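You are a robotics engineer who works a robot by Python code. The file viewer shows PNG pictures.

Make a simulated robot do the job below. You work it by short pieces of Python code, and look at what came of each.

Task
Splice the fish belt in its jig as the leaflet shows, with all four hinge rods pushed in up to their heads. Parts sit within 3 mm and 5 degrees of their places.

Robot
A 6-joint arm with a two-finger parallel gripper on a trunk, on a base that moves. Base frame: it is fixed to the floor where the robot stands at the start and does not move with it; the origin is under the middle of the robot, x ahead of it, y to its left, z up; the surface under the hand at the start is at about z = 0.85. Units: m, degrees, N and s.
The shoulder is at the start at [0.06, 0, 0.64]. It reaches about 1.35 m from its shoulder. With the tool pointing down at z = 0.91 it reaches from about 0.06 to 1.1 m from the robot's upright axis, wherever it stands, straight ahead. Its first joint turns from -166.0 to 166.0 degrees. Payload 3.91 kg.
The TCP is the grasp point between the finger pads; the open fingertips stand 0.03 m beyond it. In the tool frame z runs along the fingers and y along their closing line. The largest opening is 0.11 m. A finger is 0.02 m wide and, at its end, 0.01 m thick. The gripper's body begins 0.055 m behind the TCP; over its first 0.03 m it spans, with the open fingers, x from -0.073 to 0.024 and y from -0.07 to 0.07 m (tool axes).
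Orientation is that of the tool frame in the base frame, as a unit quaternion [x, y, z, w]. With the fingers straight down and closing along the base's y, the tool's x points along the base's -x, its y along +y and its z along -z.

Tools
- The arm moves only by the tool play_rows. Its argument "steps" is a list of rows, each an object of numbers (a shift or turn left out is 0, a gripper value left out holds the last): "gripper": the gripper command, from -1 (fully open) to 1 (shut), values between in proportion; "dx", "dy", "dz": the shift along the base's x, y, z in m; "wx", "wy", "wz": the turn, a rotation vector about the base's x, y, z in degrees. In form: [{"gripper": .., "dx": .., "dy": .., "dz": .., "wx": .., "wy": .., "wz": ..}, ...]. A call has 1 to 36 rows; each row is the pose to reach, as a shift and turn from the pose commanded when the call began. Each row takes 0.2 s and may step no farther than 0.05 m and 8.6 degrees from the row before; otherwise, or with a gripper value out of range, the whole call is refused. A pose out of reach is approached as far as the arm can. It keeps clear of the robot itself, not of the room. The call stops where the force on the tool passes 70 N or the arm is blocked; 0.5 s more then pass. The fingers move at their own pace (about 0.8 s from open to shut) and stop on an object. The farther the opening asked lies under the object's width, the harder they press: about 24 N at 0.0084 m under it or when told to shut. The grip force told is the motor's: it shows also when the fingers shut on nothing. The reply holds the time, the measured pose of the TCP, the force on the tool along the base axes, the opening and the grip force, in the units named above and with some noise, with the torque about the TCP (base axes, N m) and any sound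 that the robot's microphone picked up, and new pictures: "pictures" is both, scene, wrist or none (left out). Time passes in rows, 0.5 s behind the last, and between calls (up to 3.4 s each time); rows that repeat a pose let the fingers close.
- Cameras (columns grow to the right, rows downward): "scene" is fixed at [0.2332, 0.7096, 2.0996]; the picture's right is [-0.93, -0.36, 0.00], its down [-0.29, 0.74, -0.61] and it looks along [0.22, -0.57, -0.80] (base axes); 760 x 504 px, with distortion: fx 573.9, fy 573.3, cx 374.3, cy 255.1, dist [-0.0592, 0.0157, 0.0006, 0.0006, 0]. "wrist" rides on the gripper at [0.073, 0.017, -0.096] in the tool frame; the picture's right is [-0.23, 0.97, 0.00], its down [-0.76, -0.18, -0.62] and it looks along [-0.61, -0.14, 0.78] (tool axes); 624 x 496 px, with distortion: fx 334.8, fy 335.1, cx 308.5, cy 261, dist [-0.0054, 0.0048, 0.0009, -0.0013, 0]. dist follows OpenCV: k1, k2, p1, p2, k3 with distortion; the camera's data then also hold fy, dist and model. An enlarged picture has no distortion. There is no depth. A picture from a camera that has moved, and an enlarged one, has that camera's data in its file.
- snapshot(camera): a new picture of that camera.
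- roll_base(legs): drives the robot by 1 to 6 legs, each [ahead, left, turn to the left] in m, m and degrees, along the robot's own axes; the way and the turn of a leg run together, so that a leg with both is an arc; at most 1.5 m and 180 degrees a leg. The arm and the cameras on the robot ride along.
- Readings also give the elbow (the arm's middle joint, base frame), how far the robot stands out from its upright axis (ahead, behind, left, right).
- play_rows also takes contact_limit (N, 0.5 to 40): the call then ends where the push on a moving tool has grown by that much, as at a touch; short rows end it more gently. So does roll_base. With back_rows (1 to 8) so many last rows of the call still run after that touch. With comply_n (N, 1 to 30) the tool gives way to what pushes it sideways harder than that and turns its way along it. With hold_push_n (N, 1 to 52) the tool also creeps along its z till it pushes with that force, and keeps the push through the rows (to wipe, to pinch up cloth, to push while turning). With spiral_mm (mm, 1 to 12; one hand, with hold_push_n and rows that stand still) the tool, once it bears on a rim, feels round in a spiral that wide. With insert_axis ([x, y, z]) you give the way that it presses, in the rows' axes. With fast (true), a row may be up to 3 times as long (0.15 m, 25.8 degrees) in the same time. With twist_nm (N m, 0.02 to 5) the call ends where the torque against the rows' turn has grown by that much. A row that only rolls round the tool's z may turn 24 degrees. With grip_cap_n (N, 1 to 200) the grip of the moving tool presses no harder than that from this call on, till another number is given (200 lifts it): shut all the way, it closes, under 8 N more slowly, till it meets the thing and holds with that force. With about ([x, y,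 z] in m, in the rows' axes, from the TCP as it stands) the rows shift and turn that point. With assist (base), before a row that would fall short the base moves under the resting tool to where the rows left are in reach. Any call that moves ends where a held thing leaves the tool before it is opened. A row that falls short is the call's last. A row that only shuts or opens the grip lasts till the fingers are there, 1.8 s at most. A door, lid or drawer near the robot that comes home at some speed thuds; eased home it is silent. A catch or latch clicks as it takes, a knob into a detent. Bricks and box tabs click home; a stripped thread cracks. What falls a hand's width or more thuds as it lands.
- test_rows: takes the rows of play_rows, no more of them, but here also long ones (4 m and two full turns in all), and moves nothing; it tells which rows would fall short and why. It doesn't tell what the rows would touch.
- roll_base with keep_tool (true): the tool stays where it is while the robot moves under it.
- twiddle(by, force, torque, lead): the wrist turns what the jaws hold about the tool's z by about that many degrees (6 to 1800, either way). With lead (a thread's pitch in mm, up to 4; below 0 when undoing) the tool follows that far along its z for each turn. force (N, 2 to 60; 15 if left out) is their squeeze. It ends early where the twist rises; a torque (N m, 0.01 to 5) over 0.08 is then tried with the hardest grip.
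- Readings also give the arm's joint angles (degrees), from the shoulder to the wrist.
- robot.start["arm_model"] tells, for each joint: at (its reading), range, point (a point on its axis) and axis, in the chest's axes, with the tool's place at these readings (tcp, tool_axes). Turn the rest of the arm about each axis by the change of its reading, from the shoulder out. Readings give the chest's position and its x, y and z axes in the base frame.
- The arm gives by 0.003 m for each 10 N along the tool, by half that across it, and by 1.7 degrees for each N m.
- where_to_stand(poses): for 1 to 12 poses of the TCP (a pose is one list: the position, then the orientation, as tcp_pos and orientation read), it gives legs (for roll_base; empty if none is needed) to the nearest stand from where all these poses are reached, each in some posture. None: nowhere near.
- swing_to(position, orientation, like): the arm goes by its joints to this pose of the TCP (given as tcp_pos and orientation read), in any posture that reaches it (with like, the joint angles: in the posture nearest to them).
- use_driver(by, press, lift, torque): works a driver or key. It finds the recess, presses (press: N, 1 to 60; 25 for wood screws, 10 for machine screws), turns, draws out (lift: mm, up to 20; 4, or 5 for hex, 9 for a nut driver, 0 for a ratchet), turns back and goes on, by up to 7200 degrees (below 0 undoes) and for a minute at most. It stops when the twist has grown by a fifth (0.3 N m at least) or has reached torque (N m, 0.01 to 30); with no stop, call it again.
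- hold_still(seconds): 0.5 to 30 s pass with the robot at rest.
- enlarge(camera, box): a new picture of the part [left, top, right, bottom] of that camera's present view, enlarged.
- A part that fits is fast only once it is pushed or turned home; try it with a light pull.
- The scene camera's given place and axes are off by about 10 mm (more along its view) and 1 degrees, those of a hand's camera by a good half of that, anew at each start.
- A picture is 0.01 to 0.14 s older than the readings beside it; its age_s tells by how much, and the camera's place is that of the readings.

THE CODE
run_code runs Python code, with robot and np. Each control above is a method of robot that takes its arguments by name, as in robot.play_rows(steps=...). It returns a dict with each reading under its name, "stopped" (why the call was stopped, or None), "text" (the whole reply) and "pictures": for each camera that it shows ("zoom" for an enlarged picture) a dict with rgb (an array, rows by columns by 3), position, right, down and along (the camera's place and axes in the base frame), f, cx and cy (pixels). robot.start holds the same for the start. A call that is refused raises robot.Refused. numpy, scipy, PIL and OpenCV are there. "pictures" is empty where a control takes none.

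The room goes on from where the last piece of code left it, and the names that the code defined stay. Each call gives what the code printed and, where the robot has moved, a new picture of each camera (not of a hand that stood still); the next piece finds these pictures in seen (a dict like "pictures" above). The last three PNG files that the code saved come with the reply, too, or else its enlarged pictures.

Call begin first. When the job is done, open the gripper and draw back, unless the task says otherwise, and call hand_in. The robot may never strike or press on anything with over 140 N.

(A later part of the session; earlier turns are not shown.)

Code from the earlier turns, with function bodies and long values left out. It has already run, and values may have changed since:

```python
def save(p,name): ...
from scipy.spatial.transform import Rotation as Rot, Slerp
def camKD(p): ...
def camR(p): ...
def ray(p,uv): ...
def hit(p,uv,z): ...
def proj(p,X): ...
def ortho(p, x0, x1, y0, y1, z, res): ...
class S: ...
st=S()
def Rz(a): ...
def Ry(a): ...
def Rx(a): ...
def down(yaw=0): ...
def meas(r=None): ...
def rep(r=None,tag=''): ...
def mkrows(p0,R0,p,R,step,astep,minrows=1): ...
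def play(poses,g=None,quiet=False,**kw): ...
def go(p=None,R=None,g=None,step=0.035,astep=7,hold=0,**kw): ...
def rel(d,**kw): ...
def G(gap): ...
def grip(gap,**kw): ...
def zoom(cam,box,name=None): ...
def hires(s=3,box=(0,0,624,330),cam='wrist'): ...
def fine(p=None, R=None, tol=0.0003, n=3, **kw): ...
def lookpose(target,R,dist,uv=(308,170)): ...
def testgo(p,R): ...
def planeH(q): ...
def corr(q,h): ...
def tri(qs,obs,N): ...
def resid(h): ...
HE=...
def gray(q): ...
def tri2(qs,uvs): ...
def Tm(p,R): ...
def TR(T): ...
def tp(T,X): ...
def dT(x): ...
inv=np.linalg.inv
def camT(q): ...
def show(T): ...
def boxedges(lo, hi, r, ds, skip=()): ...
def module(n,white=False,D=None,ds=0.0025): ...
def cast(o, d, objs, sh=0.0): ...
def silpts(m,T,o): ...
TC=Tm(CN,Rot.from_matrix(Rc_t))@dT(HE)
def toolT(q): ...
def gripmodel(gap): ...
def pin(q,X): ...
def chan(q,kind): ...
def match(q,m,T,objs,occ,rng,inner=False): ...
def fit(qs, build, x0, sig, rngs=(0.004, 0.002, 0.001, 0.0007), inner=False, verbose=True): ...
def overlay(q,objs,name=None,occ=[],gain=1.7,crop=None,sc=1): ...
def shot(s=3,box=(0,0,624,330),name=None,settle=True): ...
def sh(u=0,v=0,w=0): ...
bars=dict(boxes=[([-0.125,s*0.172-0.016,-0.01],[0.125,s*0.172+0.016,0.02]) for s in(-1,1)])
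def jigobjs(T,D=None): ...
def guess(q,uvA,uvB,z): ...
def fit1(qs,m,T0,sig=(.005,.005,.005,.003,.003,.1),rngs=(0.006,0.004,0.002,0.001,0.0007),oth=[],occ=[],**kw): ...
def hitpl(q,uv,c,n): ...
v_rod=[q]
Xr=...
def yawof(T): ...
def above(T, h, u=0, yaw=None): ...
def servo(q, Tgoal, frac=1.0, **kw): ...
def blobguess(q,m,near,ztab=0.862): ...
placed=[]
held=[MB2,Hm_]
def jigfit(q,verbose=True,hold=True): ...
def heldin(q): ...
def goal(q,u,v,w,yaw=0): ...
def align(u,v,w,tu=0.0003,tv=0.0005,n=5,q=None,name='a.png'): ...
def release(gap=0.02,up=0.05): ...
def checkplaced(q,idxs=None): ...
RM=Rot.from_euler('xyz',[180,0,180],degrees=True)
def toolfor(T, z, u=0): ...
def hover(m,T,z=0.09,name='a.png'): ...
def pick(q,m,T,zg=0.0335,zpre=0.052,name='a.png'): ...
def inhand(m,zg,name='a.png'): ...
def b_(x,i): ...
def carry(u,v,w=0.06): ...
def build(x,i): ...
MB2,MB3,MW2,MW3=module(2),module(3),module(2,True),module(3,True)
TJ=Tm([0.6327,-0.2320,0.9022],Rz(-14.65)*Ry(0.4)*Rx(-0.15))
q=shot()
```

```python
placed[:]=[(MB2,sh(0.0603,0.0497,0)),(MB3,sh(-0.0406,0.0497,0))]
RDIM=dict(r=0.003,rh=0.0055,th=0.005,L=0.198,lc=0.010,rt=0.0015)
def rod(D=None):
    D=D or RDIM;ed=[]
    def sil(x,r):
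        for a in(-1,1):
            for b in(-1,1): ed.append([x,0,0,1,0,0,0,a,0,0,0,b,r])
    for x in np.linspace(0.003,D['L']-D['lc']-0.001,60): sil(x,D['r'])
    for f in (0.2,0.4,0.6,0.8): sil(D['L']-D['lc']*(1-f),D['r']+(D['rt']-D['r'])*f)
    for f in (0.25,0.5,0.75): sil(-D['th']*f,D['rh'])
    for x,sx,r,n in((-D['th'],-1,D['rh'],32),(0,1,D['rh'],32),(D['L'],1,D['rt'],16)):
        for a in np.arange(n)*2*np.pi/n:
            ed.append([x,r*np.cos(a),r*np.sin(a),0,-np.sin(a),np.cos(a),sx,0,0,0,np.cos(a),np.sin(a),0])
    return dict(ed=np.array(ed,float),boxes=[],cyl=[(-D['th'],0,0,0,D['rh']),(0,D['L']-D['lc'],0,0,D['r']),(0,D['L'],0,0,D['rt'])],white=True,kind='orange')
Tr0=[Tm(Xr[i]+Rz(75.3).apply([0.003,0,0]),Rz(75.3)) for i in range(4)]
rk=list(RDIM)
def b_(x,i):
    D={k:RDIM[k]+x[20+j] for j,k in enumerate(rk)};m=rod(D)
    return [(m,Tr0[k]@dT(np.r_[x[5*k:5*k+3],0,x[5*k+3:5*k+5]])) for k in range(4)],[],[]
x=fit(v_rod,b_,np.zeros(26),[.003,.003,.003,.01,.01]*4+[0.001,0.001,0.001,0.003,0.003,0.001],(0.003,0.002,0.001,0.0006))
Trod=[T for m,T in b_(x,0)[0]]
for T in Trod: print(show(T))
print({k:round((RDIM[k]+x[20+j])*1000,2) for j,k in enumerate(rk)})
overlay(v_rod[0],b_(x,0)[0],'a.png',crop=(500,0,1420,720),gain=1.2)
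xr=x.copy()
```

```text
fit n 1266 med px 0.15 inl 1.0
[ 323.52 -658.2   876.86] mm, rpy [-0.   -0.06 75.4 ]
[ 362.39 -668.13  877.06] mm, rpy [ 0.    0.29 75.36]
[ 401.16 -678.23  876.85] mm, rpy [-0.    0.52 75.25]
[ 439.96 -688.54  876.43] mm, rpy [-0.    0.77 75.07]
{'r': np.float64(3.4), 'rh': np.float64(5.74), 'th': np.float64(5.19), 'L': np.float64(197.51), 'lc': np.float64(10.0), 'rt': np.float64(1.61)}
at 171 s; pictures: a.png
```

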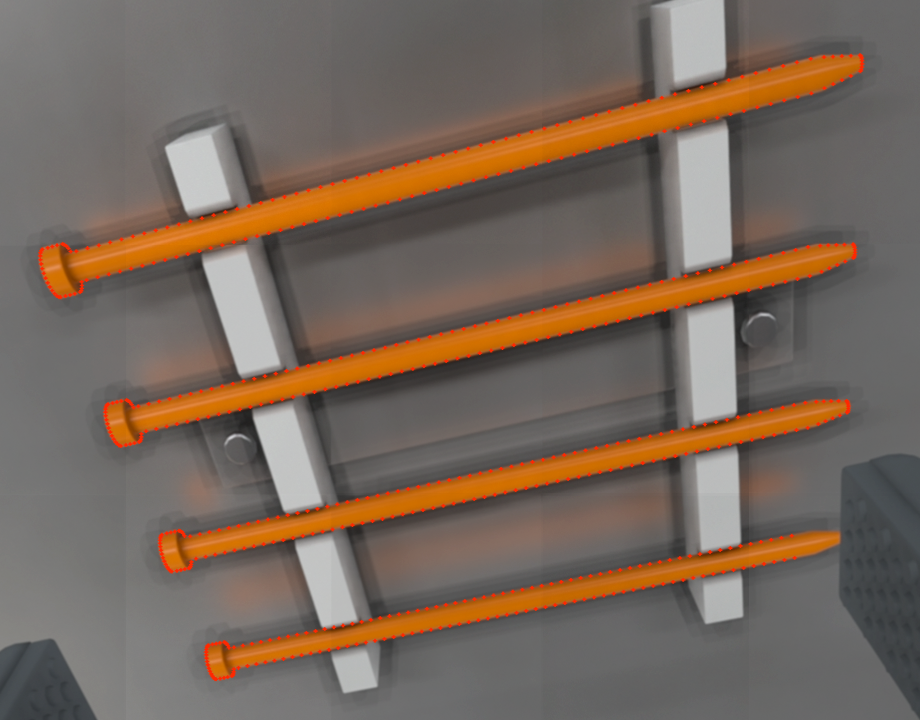

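```python
for j,k in enumerate(rk): RDIM[k]+=xr[20+j]
MR=rod()
GU=0.060
def hoverrod(T,z=0.07):
    Tg=toolfor(T@sh(GU),z)
    go([st.p[0],st.p[1],max(st.p[2],1.04)],quiet=True)
    go([Tg[0,3],Tg[1,3],st.p[2]],TR(Tg),g=G(0.022),quiet=True)
    go(Tg[:3,3],step=0.015,hold=2)
hoverrod(Trod[3]);print(st.r['joint angles'])
q=shot(3,(0,0,624,330))
Tr=fit1([q],MR,Tm(Trod[3][:3,3],Rz(yawof(Trod[3]))),sig=(.003,.003,.002,1e-6,.004,.01));print('rod in tool',show(inv(toolT(q))@Tr@sh(GU)))
overlay(q,[(MR,Tr)],'a.png',gain=1.2)
qs_=hires(5,(280,160,440,300),cam='scene')
def b_(x,i):
    T=TJ@dT(x);return jigobjs(T)+[(m,T@Tl) for m,Tl in placed],[],[(bars,T)]
overlay(qs_,b_(np.zeros(6),0)[0],'b.png')
```

```text
t 176.5 p [ 0.4574 -0.6301  0.9451] rv [ 0.25  0.12 75.37] F [0.2, 0.7, 0.1] T [0.02, 0.02, 0.0] gap 0.0218 gf 0.0 stop None ['mean force: [0.17, -0.02, -0.99]']
[57.9, 14.6, 0.0, 85.4, 0.0, 80.0, -133.2]
fit n 86 med px 0.19 inl 0.87
[ 440.39 -688.02  878.3 ] mm, rpy [ 0.    0.05 75.39] sd [0.05 0.08 0.83] [0.   0.15 0.05]
rod in tool [ 0.06  3.02 65.07] mm, rpy [-179.93   -0.05  179.9 ]
at 177 s; pictures: scene, wrist, a.png, b.png
```

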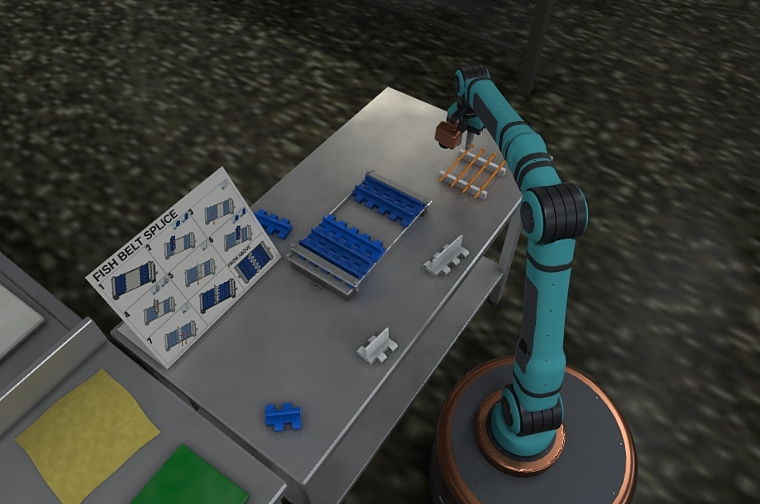

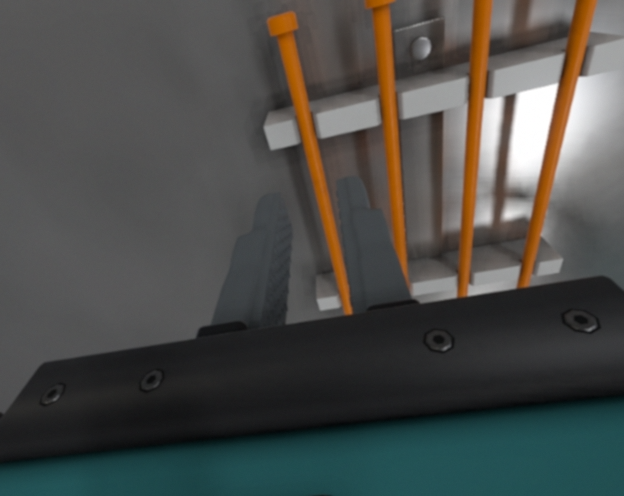

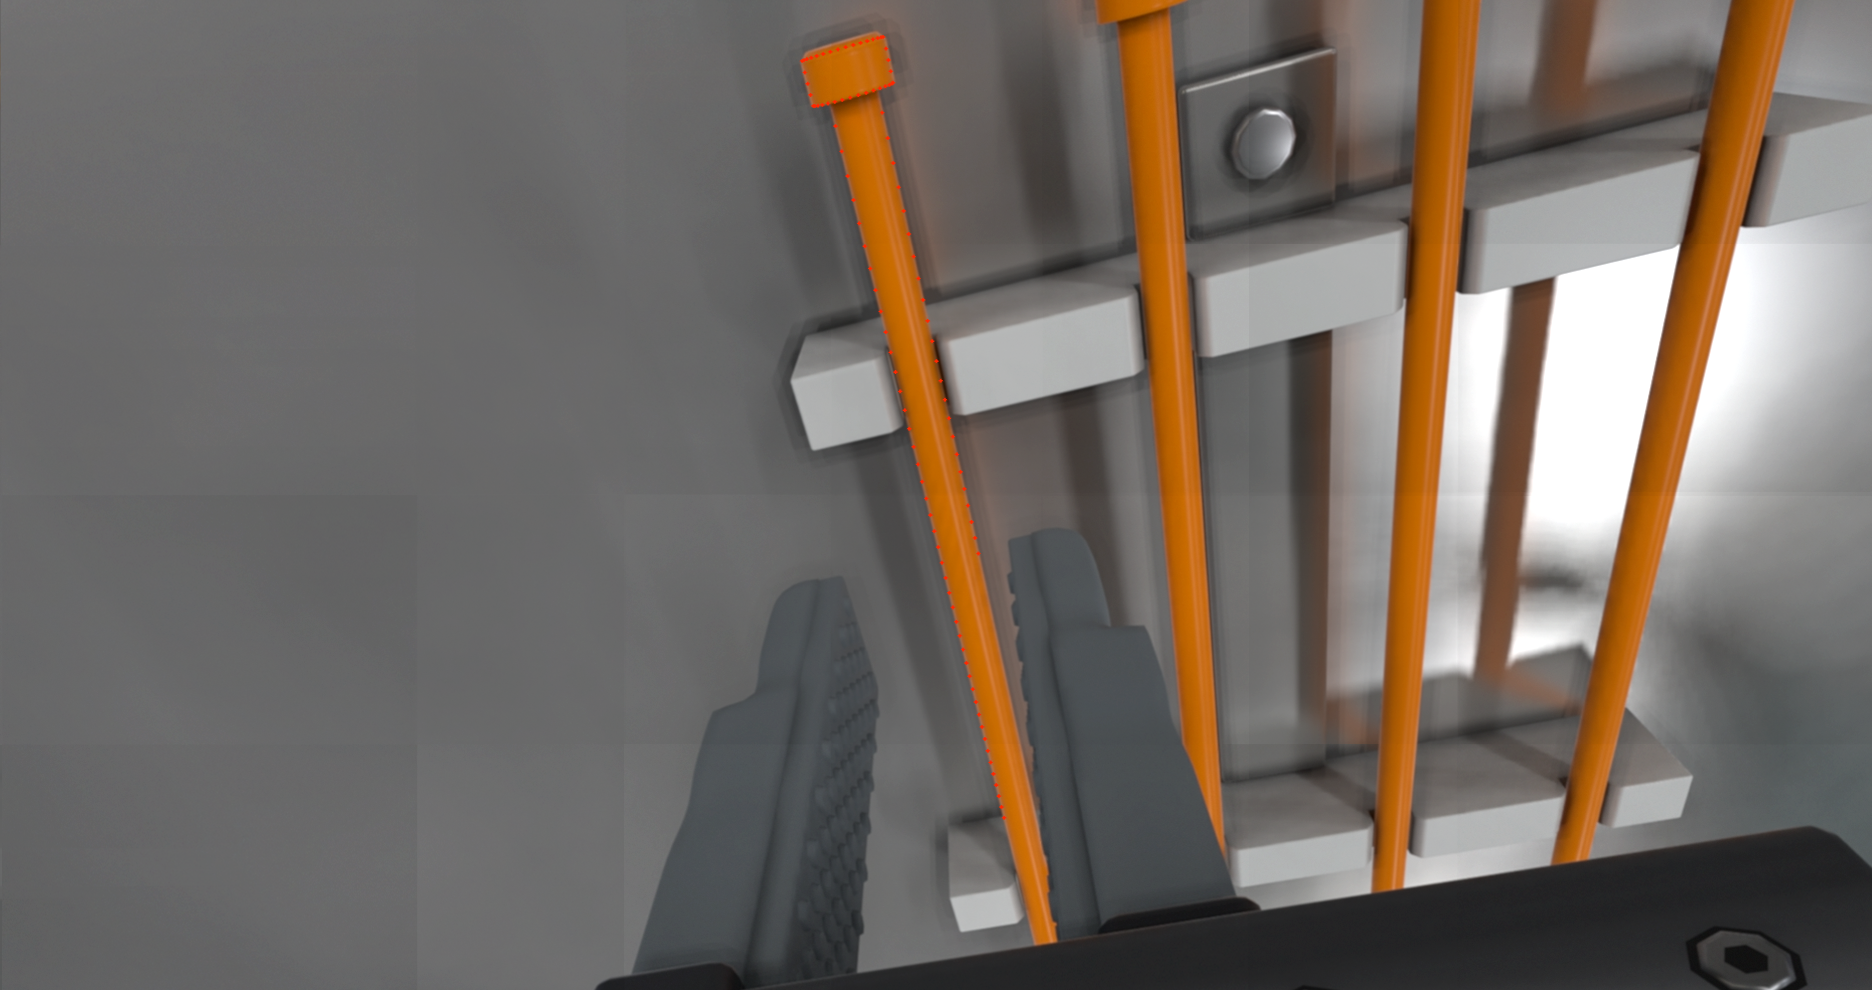

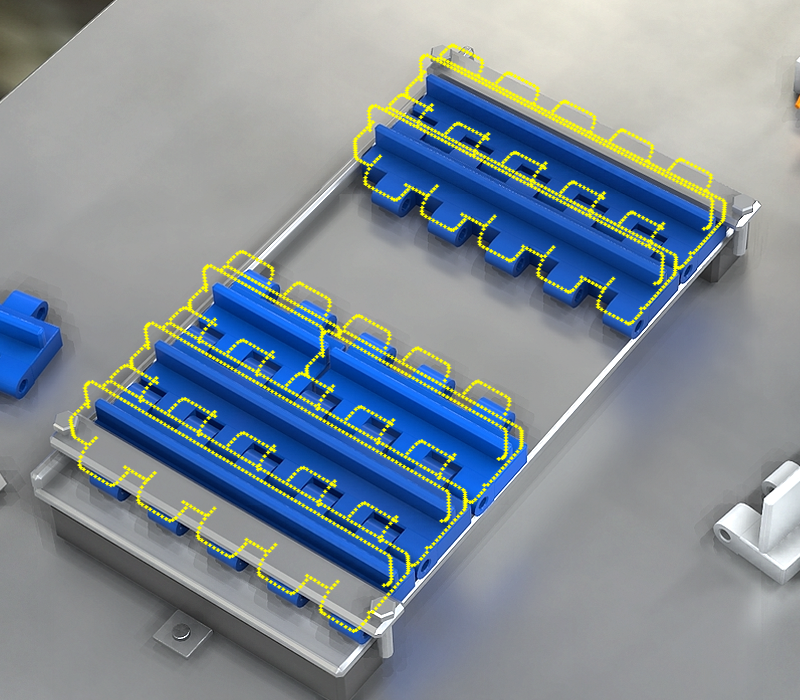

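```python
def setcam(q,T):
    q=dict(q);q['position']=T[:3,3].copy();q['right'],q['down'],q['along']=T[:3,:3].T.copy();return q
C0=camT(qs_)
# start: turn the camera so that the overlay shifts by (+8,+19) px
C1=C0@dT(np.array([0,0,0,19/qs_['f'],-8/qs_['f'],0]))
q1=setcam(qs_,C1)
x=fit([q1],b_,np.zeros(6),[.01]*3+[.015]*3,(0.004,0.003,0.002,0.001,0.001))
print(x,fit.sd)
CS=TJ@inv(TJ@dT(x))@C1;print(show(CS),show(C0))
overlay(setcam(qs_,CS),b_(np.zeros(6),0)[0],'b.png',sc=1.5)
r=servo(q,toolfor(Tr@sh(GU),0.035),step=0.004,contact_limit=4)
q=shot(3,(200,0,624,330))
Tr=fit1([q],MR,Tm(Tr[:3,3],Rz(yawof(Tr))),sig=(.003,.003,.002,1e-6,.004,.01));print('rod in tool',show(inv(toolT(q))@Tr@sh(GU)))
overlay(q,[(MR,Tr)],'a.png',gain=1.2)
```

```text
fit n 427 med px 0.19 inl 1.0
[ 0.0069 -0.0073 -0.0094 -0.0051  0.0023  0.0021] [0.0004 0.0005 0.0007 0.001  0.0012 0.0005]
[ 226.13  714.11 2111.66] mm, rpy [-142.48    0.41 -159.01] [ 233.2  709.6 2099.6] mm, rpy [-142.71    0.   -158.98]
 t 179.2 p [ 0.4552 -0.6306  0.9132] rv [ 0.12  0.   75.37] F [-0.5, -0.7, -0.3] T [-0.02, -0.02, -0.01] gap 0.0218 gf 0.1 stop None ['mean force: [0.31, 0.38, -0.04]']
fit n 91 med px 0.2 inl 0.81
[ 439.59 -688.18  878.78] mm, rpy [ 0.    0.07 75.39] sd [0.05 0.08 0.61] [0.   0.15 0.04]
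rod in tool [-0.45  1.21 34.07] mm, rpy [-179.93   -0.11  179.89]
at 180 s; pictures: scene, wrist, b.png, a.png
```

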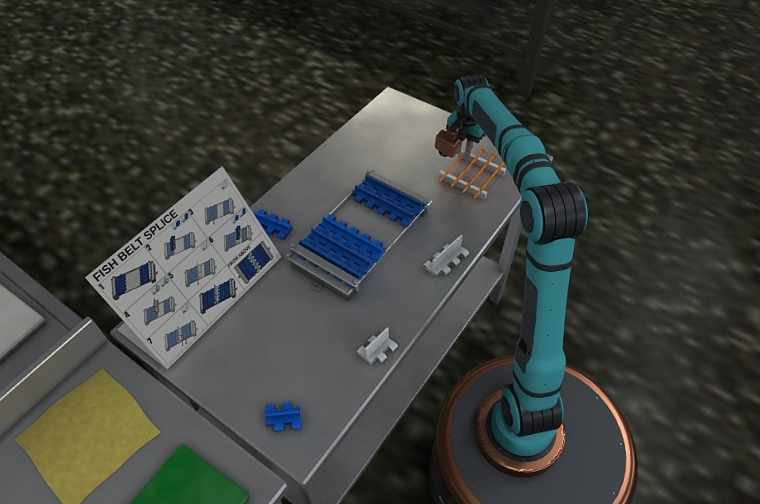

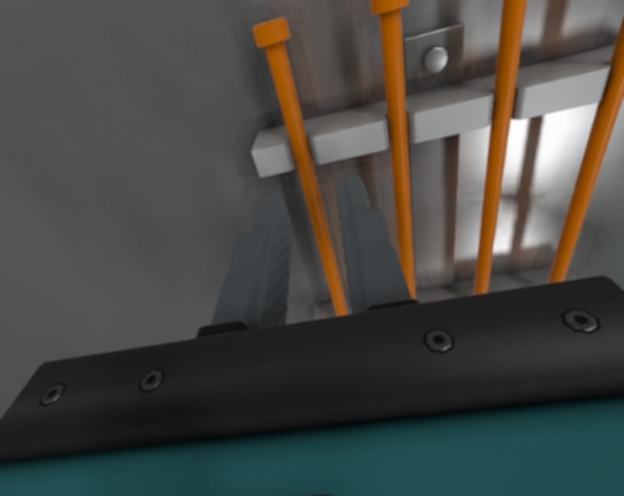

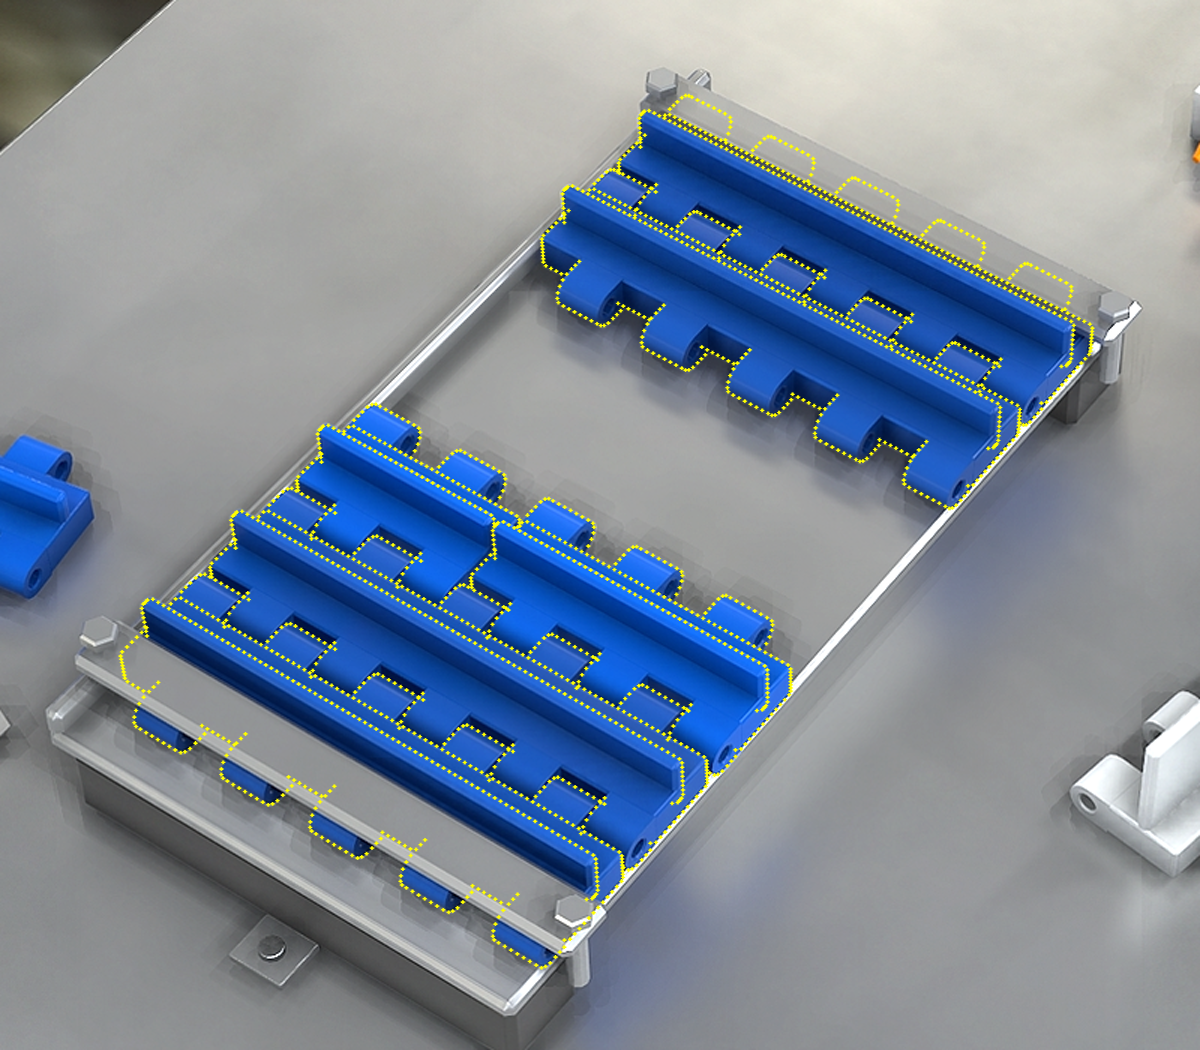

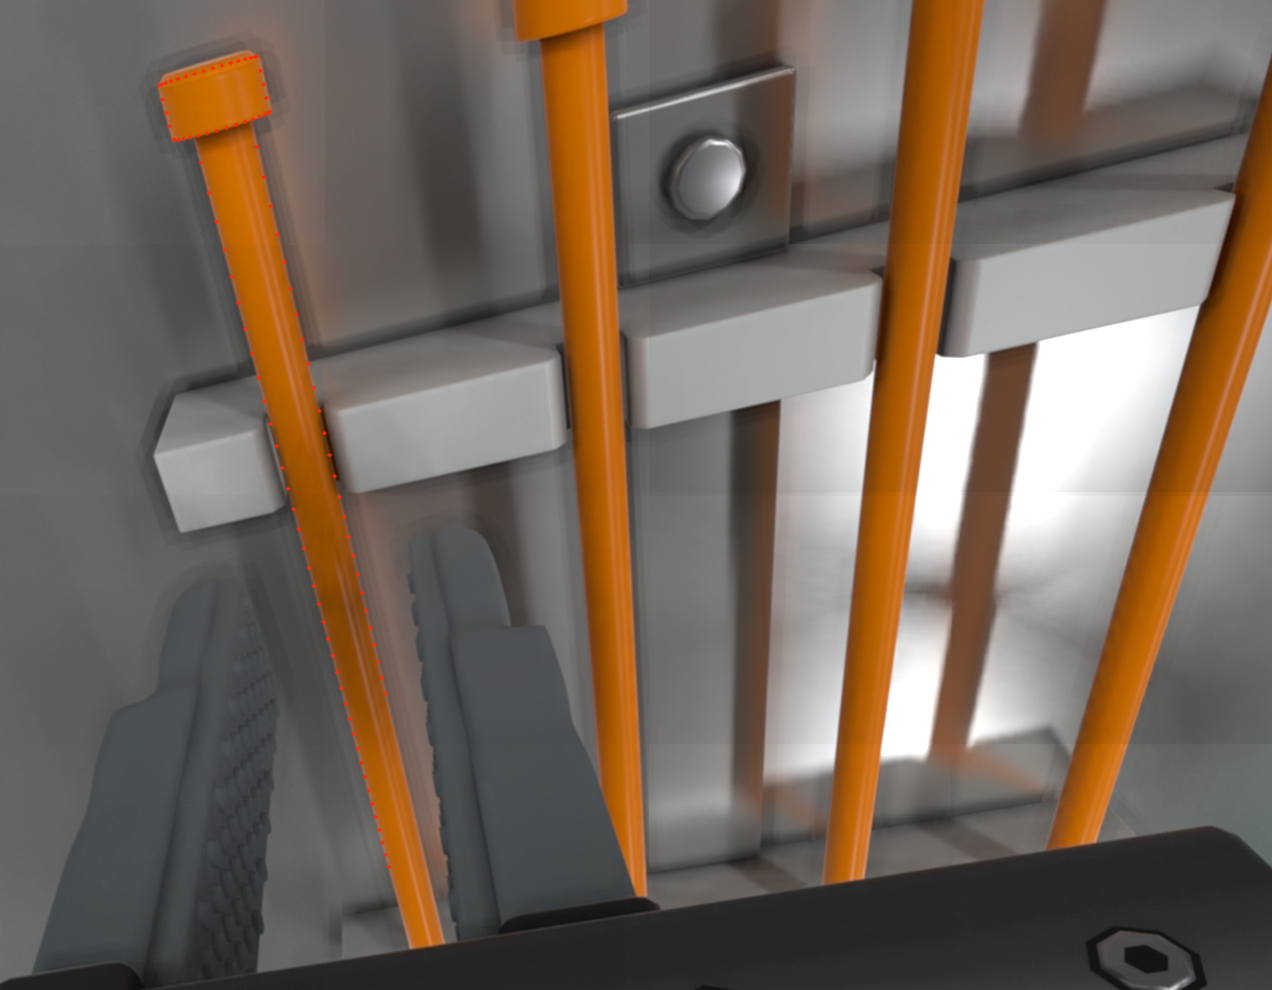

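```python
def pickrod(q,Tr,zg=0.015):
    r=servo(q,toolfor(Tr@sh(GU),zg),step=0.003,contact_limit=4)
    assert not r['stopped']
    play([(st.p,st.R)]*2,g=1);assert st.r['finger_gap']>0.003
    r=rel([0,0,0.015],step=0.003,contact_limit=6,quiet=True);assert not r['stopped']
    rel([0,0,0.07],step=0.015,hold=2)
    q=shot(4,(210,0,366,240))
    T0=toolT(q)@Tm([0,0.0015,zg],RM)@sh(-GU)
    Th=fit1([q],MR,T0,sig=(.003,.002,.002,1e-6,.01,.01),rngs=(0.003,0.002,0.001,0.0005));print('rod in tool',show(inv(toolT(q))@Th@sh(GU)))
    held[:]=[MR,inv(camT(q))@Th];overlay(q,[(MR,Th)],'a.png',gain=1.2)
    return q
q=pickrod(q,Tr)
```

```text
t 181.7 p [ 0.4555 -0.6312  0.8947] rv [ 0.25  0.12 75.37] F [-0.1, -0.9, -0.5] T [-0.02, 0.01, 0.01] gap 0.0218 gf 0.0 stop None ['mean force: [0.12, -0.04, -0.08]']
 t 182.5 p [ 0.4558 -0.6313  0.895 ] rv [ 0.25  0.   75.87] F [-1.0, -0.1, -0.8] T [0.03, 0.02, 0.0] gap 0.0055 gf 23.8 stop None ['mean force: [-0.43, -0.06, 0.55]']
 t 185.8 p [ 0.4564 -0.6306  0.9785] rv [ 0.25 -0.12 75.87] F [0.4, 0.2, -0.2] T [-0.03, 0.01, 0.01] gap 0.0055 gf 23.9 stop None ['mean force: [0.21, -0.02, 0.23]']
fit n 59 med px 0.25 inl 0.75
[ 439.17 -687.93  962.84] mm, rpy [ 0.03  0.25 75.99] sd [0.04 0.06 0.45] [0.   0.32 0.07]
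rod in tool [-0.28  1.77 14.46] mm, rpy [-180.     -0.29  179.82]
at 186 s; pictures: scene, wrist, a.png
```

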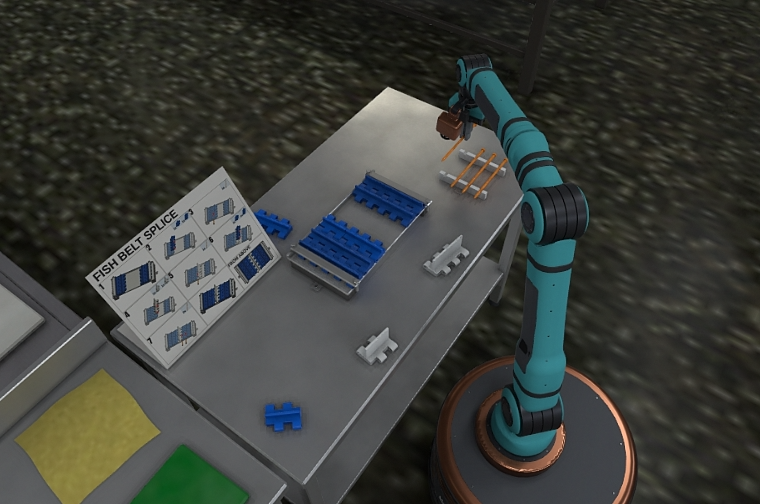

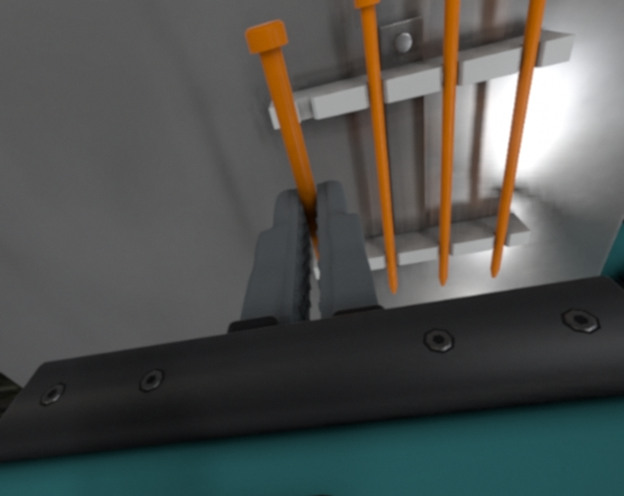

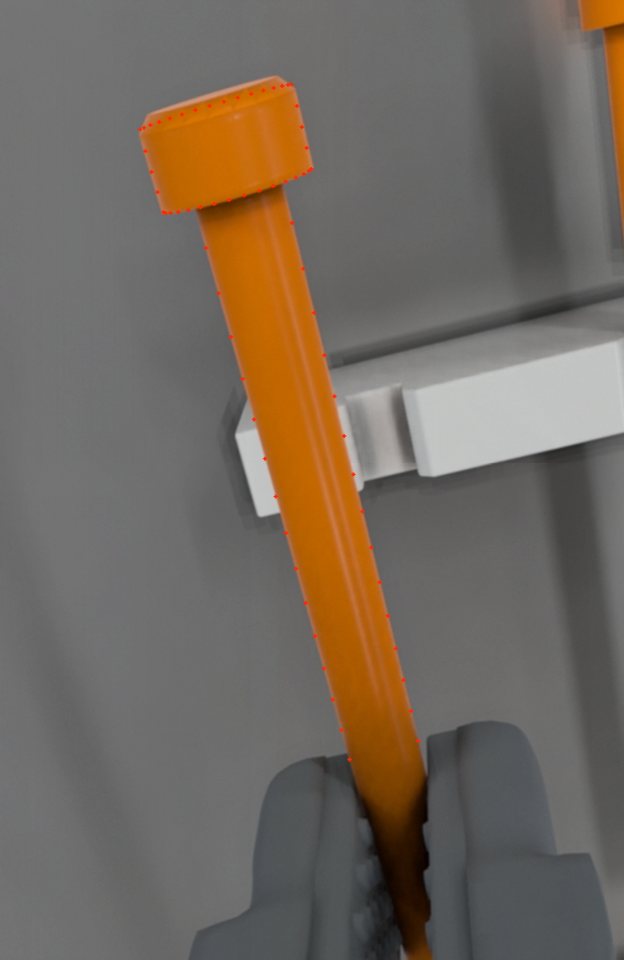

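```python
TJL=Tm(TJ[:3,3],Rz(-14.65))     # level jig frame
def rodpose(utip,v,w=0): return TJL@sh(utip-RDIM['L'],v,w)
def toolforrod(T): return T@inv(held[1])@inv(TC)
def sceneshot(X,half=(63,42)):
    s0=setcam(dict(robot.start['pictures']['scene']),CS);c=proj(s0,[X])[0]
    p=zoom('scene',[c[0]-half[0],c[1]-half[1],c[0]+half[0],c[1]+half[1]]);return setcam(dict(p),CS)
def rodcheck(name='a.png',show_=True):
    st.r=robot.hold_still(seconds=0.5)
    qw=corr(robot.snapshot(camera='wrist')['pictures']['wrist'],HE)
    T0=camT(qw)@held[1]
    qs=sceneshot(tp(T0,[0.15,0,0]))
    Tg=T0@sh(GU)
    def b(x,i): return [(MR,Tg@dT(np.r_[x[:3],0,x[3:]])@sh(-GU))],[],[(gripmodel(0.006),toolT(qw))]+[(m,TJ@Tl) for m,Tl in placed]+jigobjs(TJ)
    x=fit([qs],b,np.zeros(5),[.001,.0007,.001,.015,.002],(0.005,0.003,0.0015,0.001))
    T=b(x,0)[0][0][1]
    for nm,T_ in(('by readings',T0),('with scene',T)):
        Tl=inv(TJL)@T_;print(nm,'tip',(tp(Tl,[RDIM['L'],0,0])*1000).round(2),'grip',(tp(Tl,[GU,0,0])*1000).round(2),TR(Tl).as_euler('xyz',degrees=True).round(2))
    if name: overlay(qs,[(MR,T)],name,sc=2,gain=1.4)
    return qw,T
def torodstart(v):
    Tg=toolforrod(rodpose(-0.112,v))
    go([st.p[0],st.p[1],1.03],quiet=True,step=0.025)
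    go([Tg[0,3],Tg[1,3],1.03],TR(Tg),quiet=True,step=0.025,astep=5)
    go(Tg[:3,3]+[0,0,0.025],step=0.015,hold=2,quiet=True)
    qw=corr(robot.snapshot(camera='wrist')['pictures']['wrist'],HE)
    servo(qw,Tg,step=0.004,contact_limit=4)
    print(st.r['joint angles'])
torodstart(0.0748)
qw,T=rodcheck()
```

```text
t 195.8 p [ 0.4108 -0.0957  0.9172] rv [  0.23  -0.23 -14.59] F [0.8, 0.2, -0.2] T [0.0, -0.03, -0.01] gap 0.0055 gf 24.0 stop None ['mean force: [0.05, -0.34, -0.25]']
[15.6, -22.3, 0.0, 125.7, 0.3, 76.4, -1.1]
fit n 80 med px 0.24 inl 0.99
by readings tip [-112.35   77.2     0.34] grip [-249.85   76.79    1.02] [0.09 0.28 0.17]
with scene tip [-114.35   76.33   -0.39] grip [-251.85   76.01    1.14] [0.09 0.63 0.13]
at 196 s; pictures: scene, wrist, a.png
```

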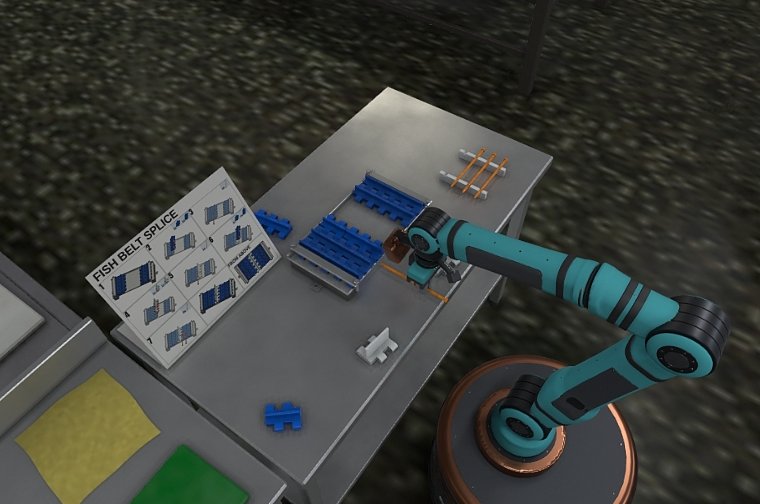

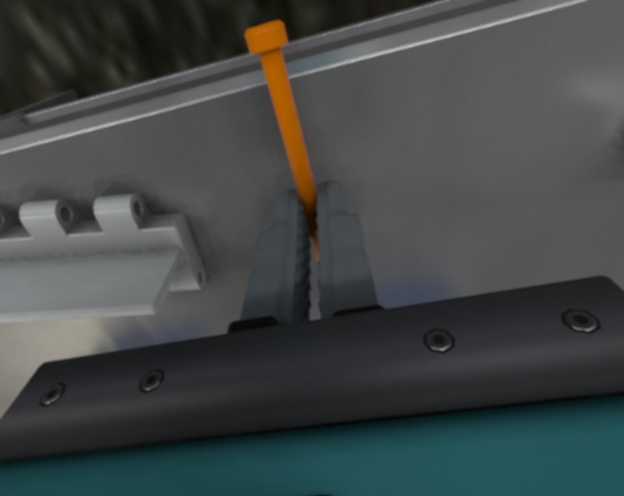

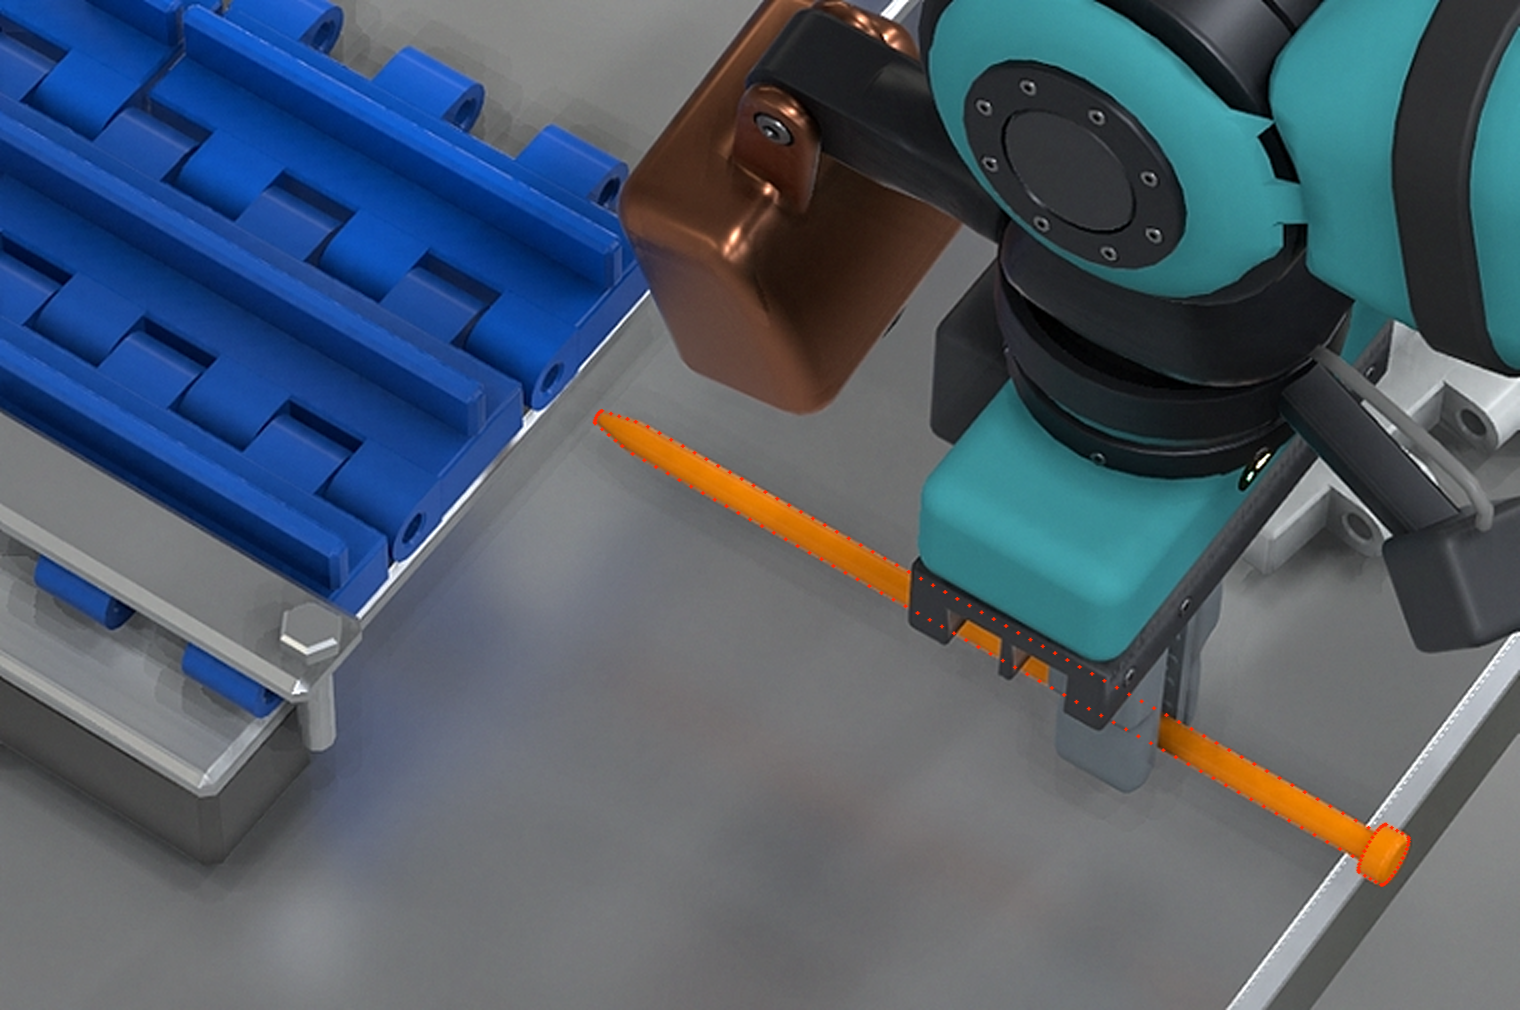

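```python
def rodservo(T,utip,v,w=0,rot=True):
    # T: rod pose as the scene camera has it (in TJ's world)
    Tg=TJ@sh(utip-RDIM['L'],v,w)
    d0=T[:3,0];d1=Tg[:3,0];Rr=Rot.from_rotvec(np.cross(d0,d1)*(1 if rot else 0))
    tip0=tp(T,[RDIM['L'],0,0]);tip1=tp(Tg,[RDIM['L'],0,0]);g0=tp(T,[GU,0,-0.0])+[0,0,0.015]
    g1=tip1+Rr.apply(g0-tip0)
    return go(st.p+g1-g0,Rr*st.R,step=0.002,hold=2,contact_limit=4)
def rodcheck(name='a.png',gu=None):
    st.r=robot.hold_still(seconds=0.5)
    qw=corr(robot.snapshot(camera='wrist')['pictures']['wrist'],HE)
    T0=camT(qw)@held[1]
    qs=sceneshot(tp(T0,[0.14,0,0]))
    Tg=T0@sh(GU)
    def b(x,i): return [(MR,Tg@dT(np.r_[x[:3],0,x[3:]])@sh(-GU))],[],[(gripmodel(0.006),toolT(qw))]+[(m,TJ@Tl) for m,Tl in placed]+jigobjs(TJ)
    x=fit([qs],b,np.zeros(5),[.003,.0007,.001,.015,.002],(0.005,0.003,0.0015,0.001))
    T=b(x,0)[0][0][1]
    for nm,T_ in(('by readings',inv(TJL)@T0),('with scene',inv(TJ)@T)):
        print(nm,'tip',(tp(T_,[RDIM['L'],0,0])*1000).round(2),'grip',(tp(T_,[GU,0,0])*1000).round(2),TR(T_).as_euler('xyz',degrees=True).round(2))
    if name: overlay(qs,[(MR,T)],name,sc=2,gain=1.4,occ=[(m,TJ@Tl) for m,Tl in placed]+jigobjs(TJ))
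    return qw,T
rodservo(T,-0.105,0.0748,0.0002)
qw,T=rodcheck()
```

```text
t 197.9 p [ 0.4163 -0.0995  0.9189] rv [  0.23  -0.23 -14.59] F [1.1, -0.8, 0.3] T [0.01, 0.01, 0.01] gap 0.0055 gf 23.9 stop None ['mean force: [0.02, 0.05, -0.04]']
fit n 79 med px 0.23 inl 1.0
by readings tip [-103.74   75.51    0.81] grip [-241.25   75.08    1.25] [0.09 0.18 0.18]
with scene tip [-105.42   75.11   -0.9 ] grip [-242.93   74.8    -0.3 ] [0.24 0.25 0.13]
at 198 s; pictures: scene, wrist, a.png
```

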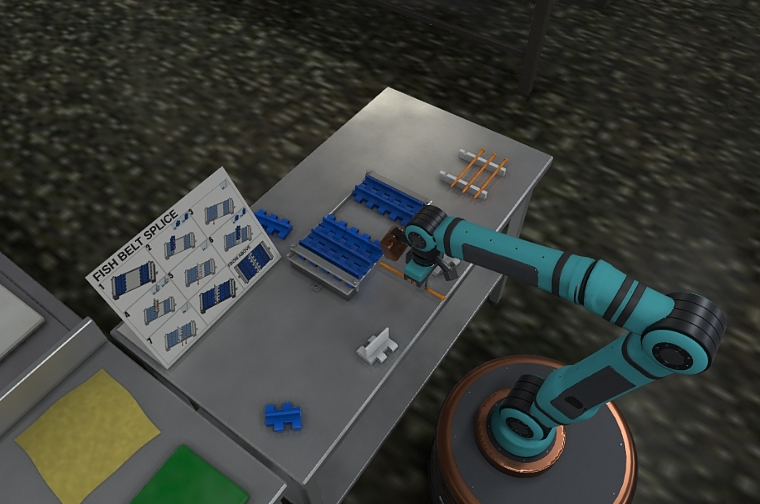

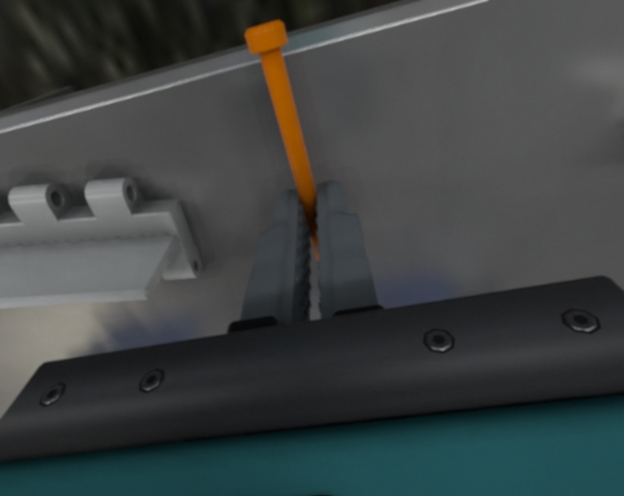

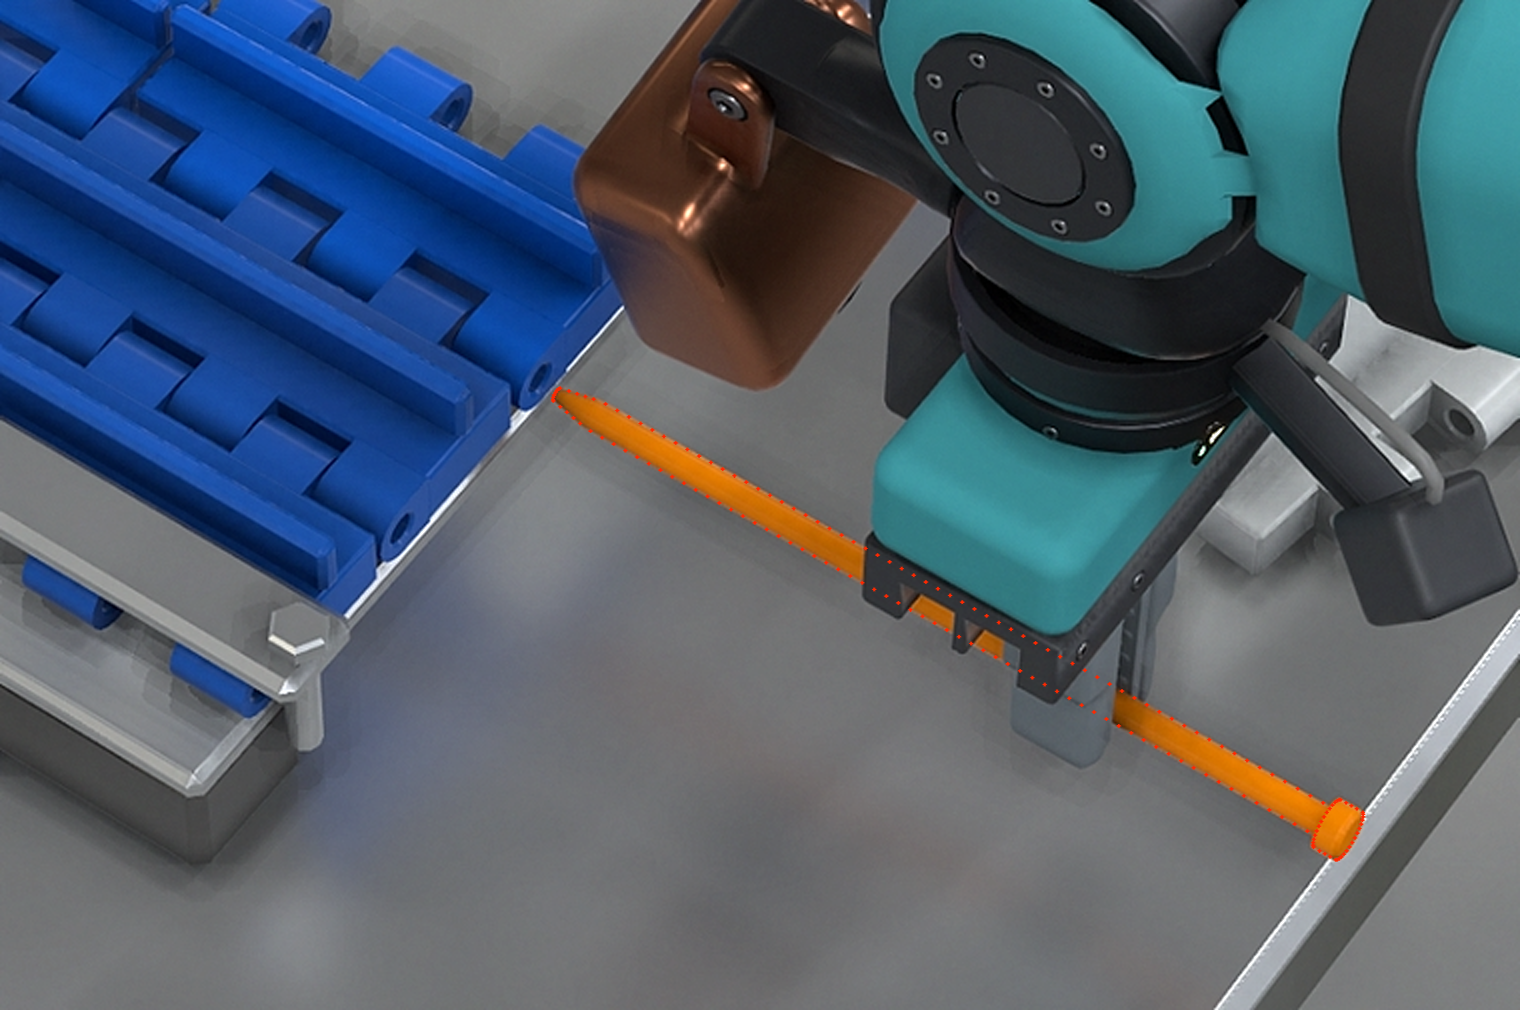

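```python
EU,EV,EW=TJL[:3,0],TJL[:3,1],TJL[:3,2]
def jm(u=0,v=0,w=0,**kw): return rel(EU*u+EV*v+EW*w,**kw)
jm(0.003,-0.0002,0.0007,step=0.002,quiet=True,contact_limit=5)
r=jm(0.037,step=0.002,contact_limit=5)
qw,T=rodcheck();rep()
```

```text
t 203.5 p [ 0.4565 -0.1104  0.9203] rv [  0.23  -0.23 -14.59] F [0.2, -0.5, -0.6] T [-0.02, 0.0, 0.01] gap 0.0055 gf 24.7 stop None []
fit n 62 med px 0.21 inl 1.0
by readings tip [-64.06  75.84   1.36] grip [-201.56   75.31    1.51] [0.09 0.06 0.22]
with scene tip [-65.93  75.36   0.85] grip [-203.44   74.82    0.81] [ 0.24 -0.02  0.22]
 t 204.0 p [ 0.4566 -0.1105  0.9203] rv [  0.23  -0.23 -14.59] F [-0.4, -0.1, 0.3] T [0.0, -0.01, 0.01] gap 0.0055 gf 24.2 stop None ['mean force: [0.01, 0.59, 0.02]']
at 204 s; pictures: scene, wrist, a.png
```

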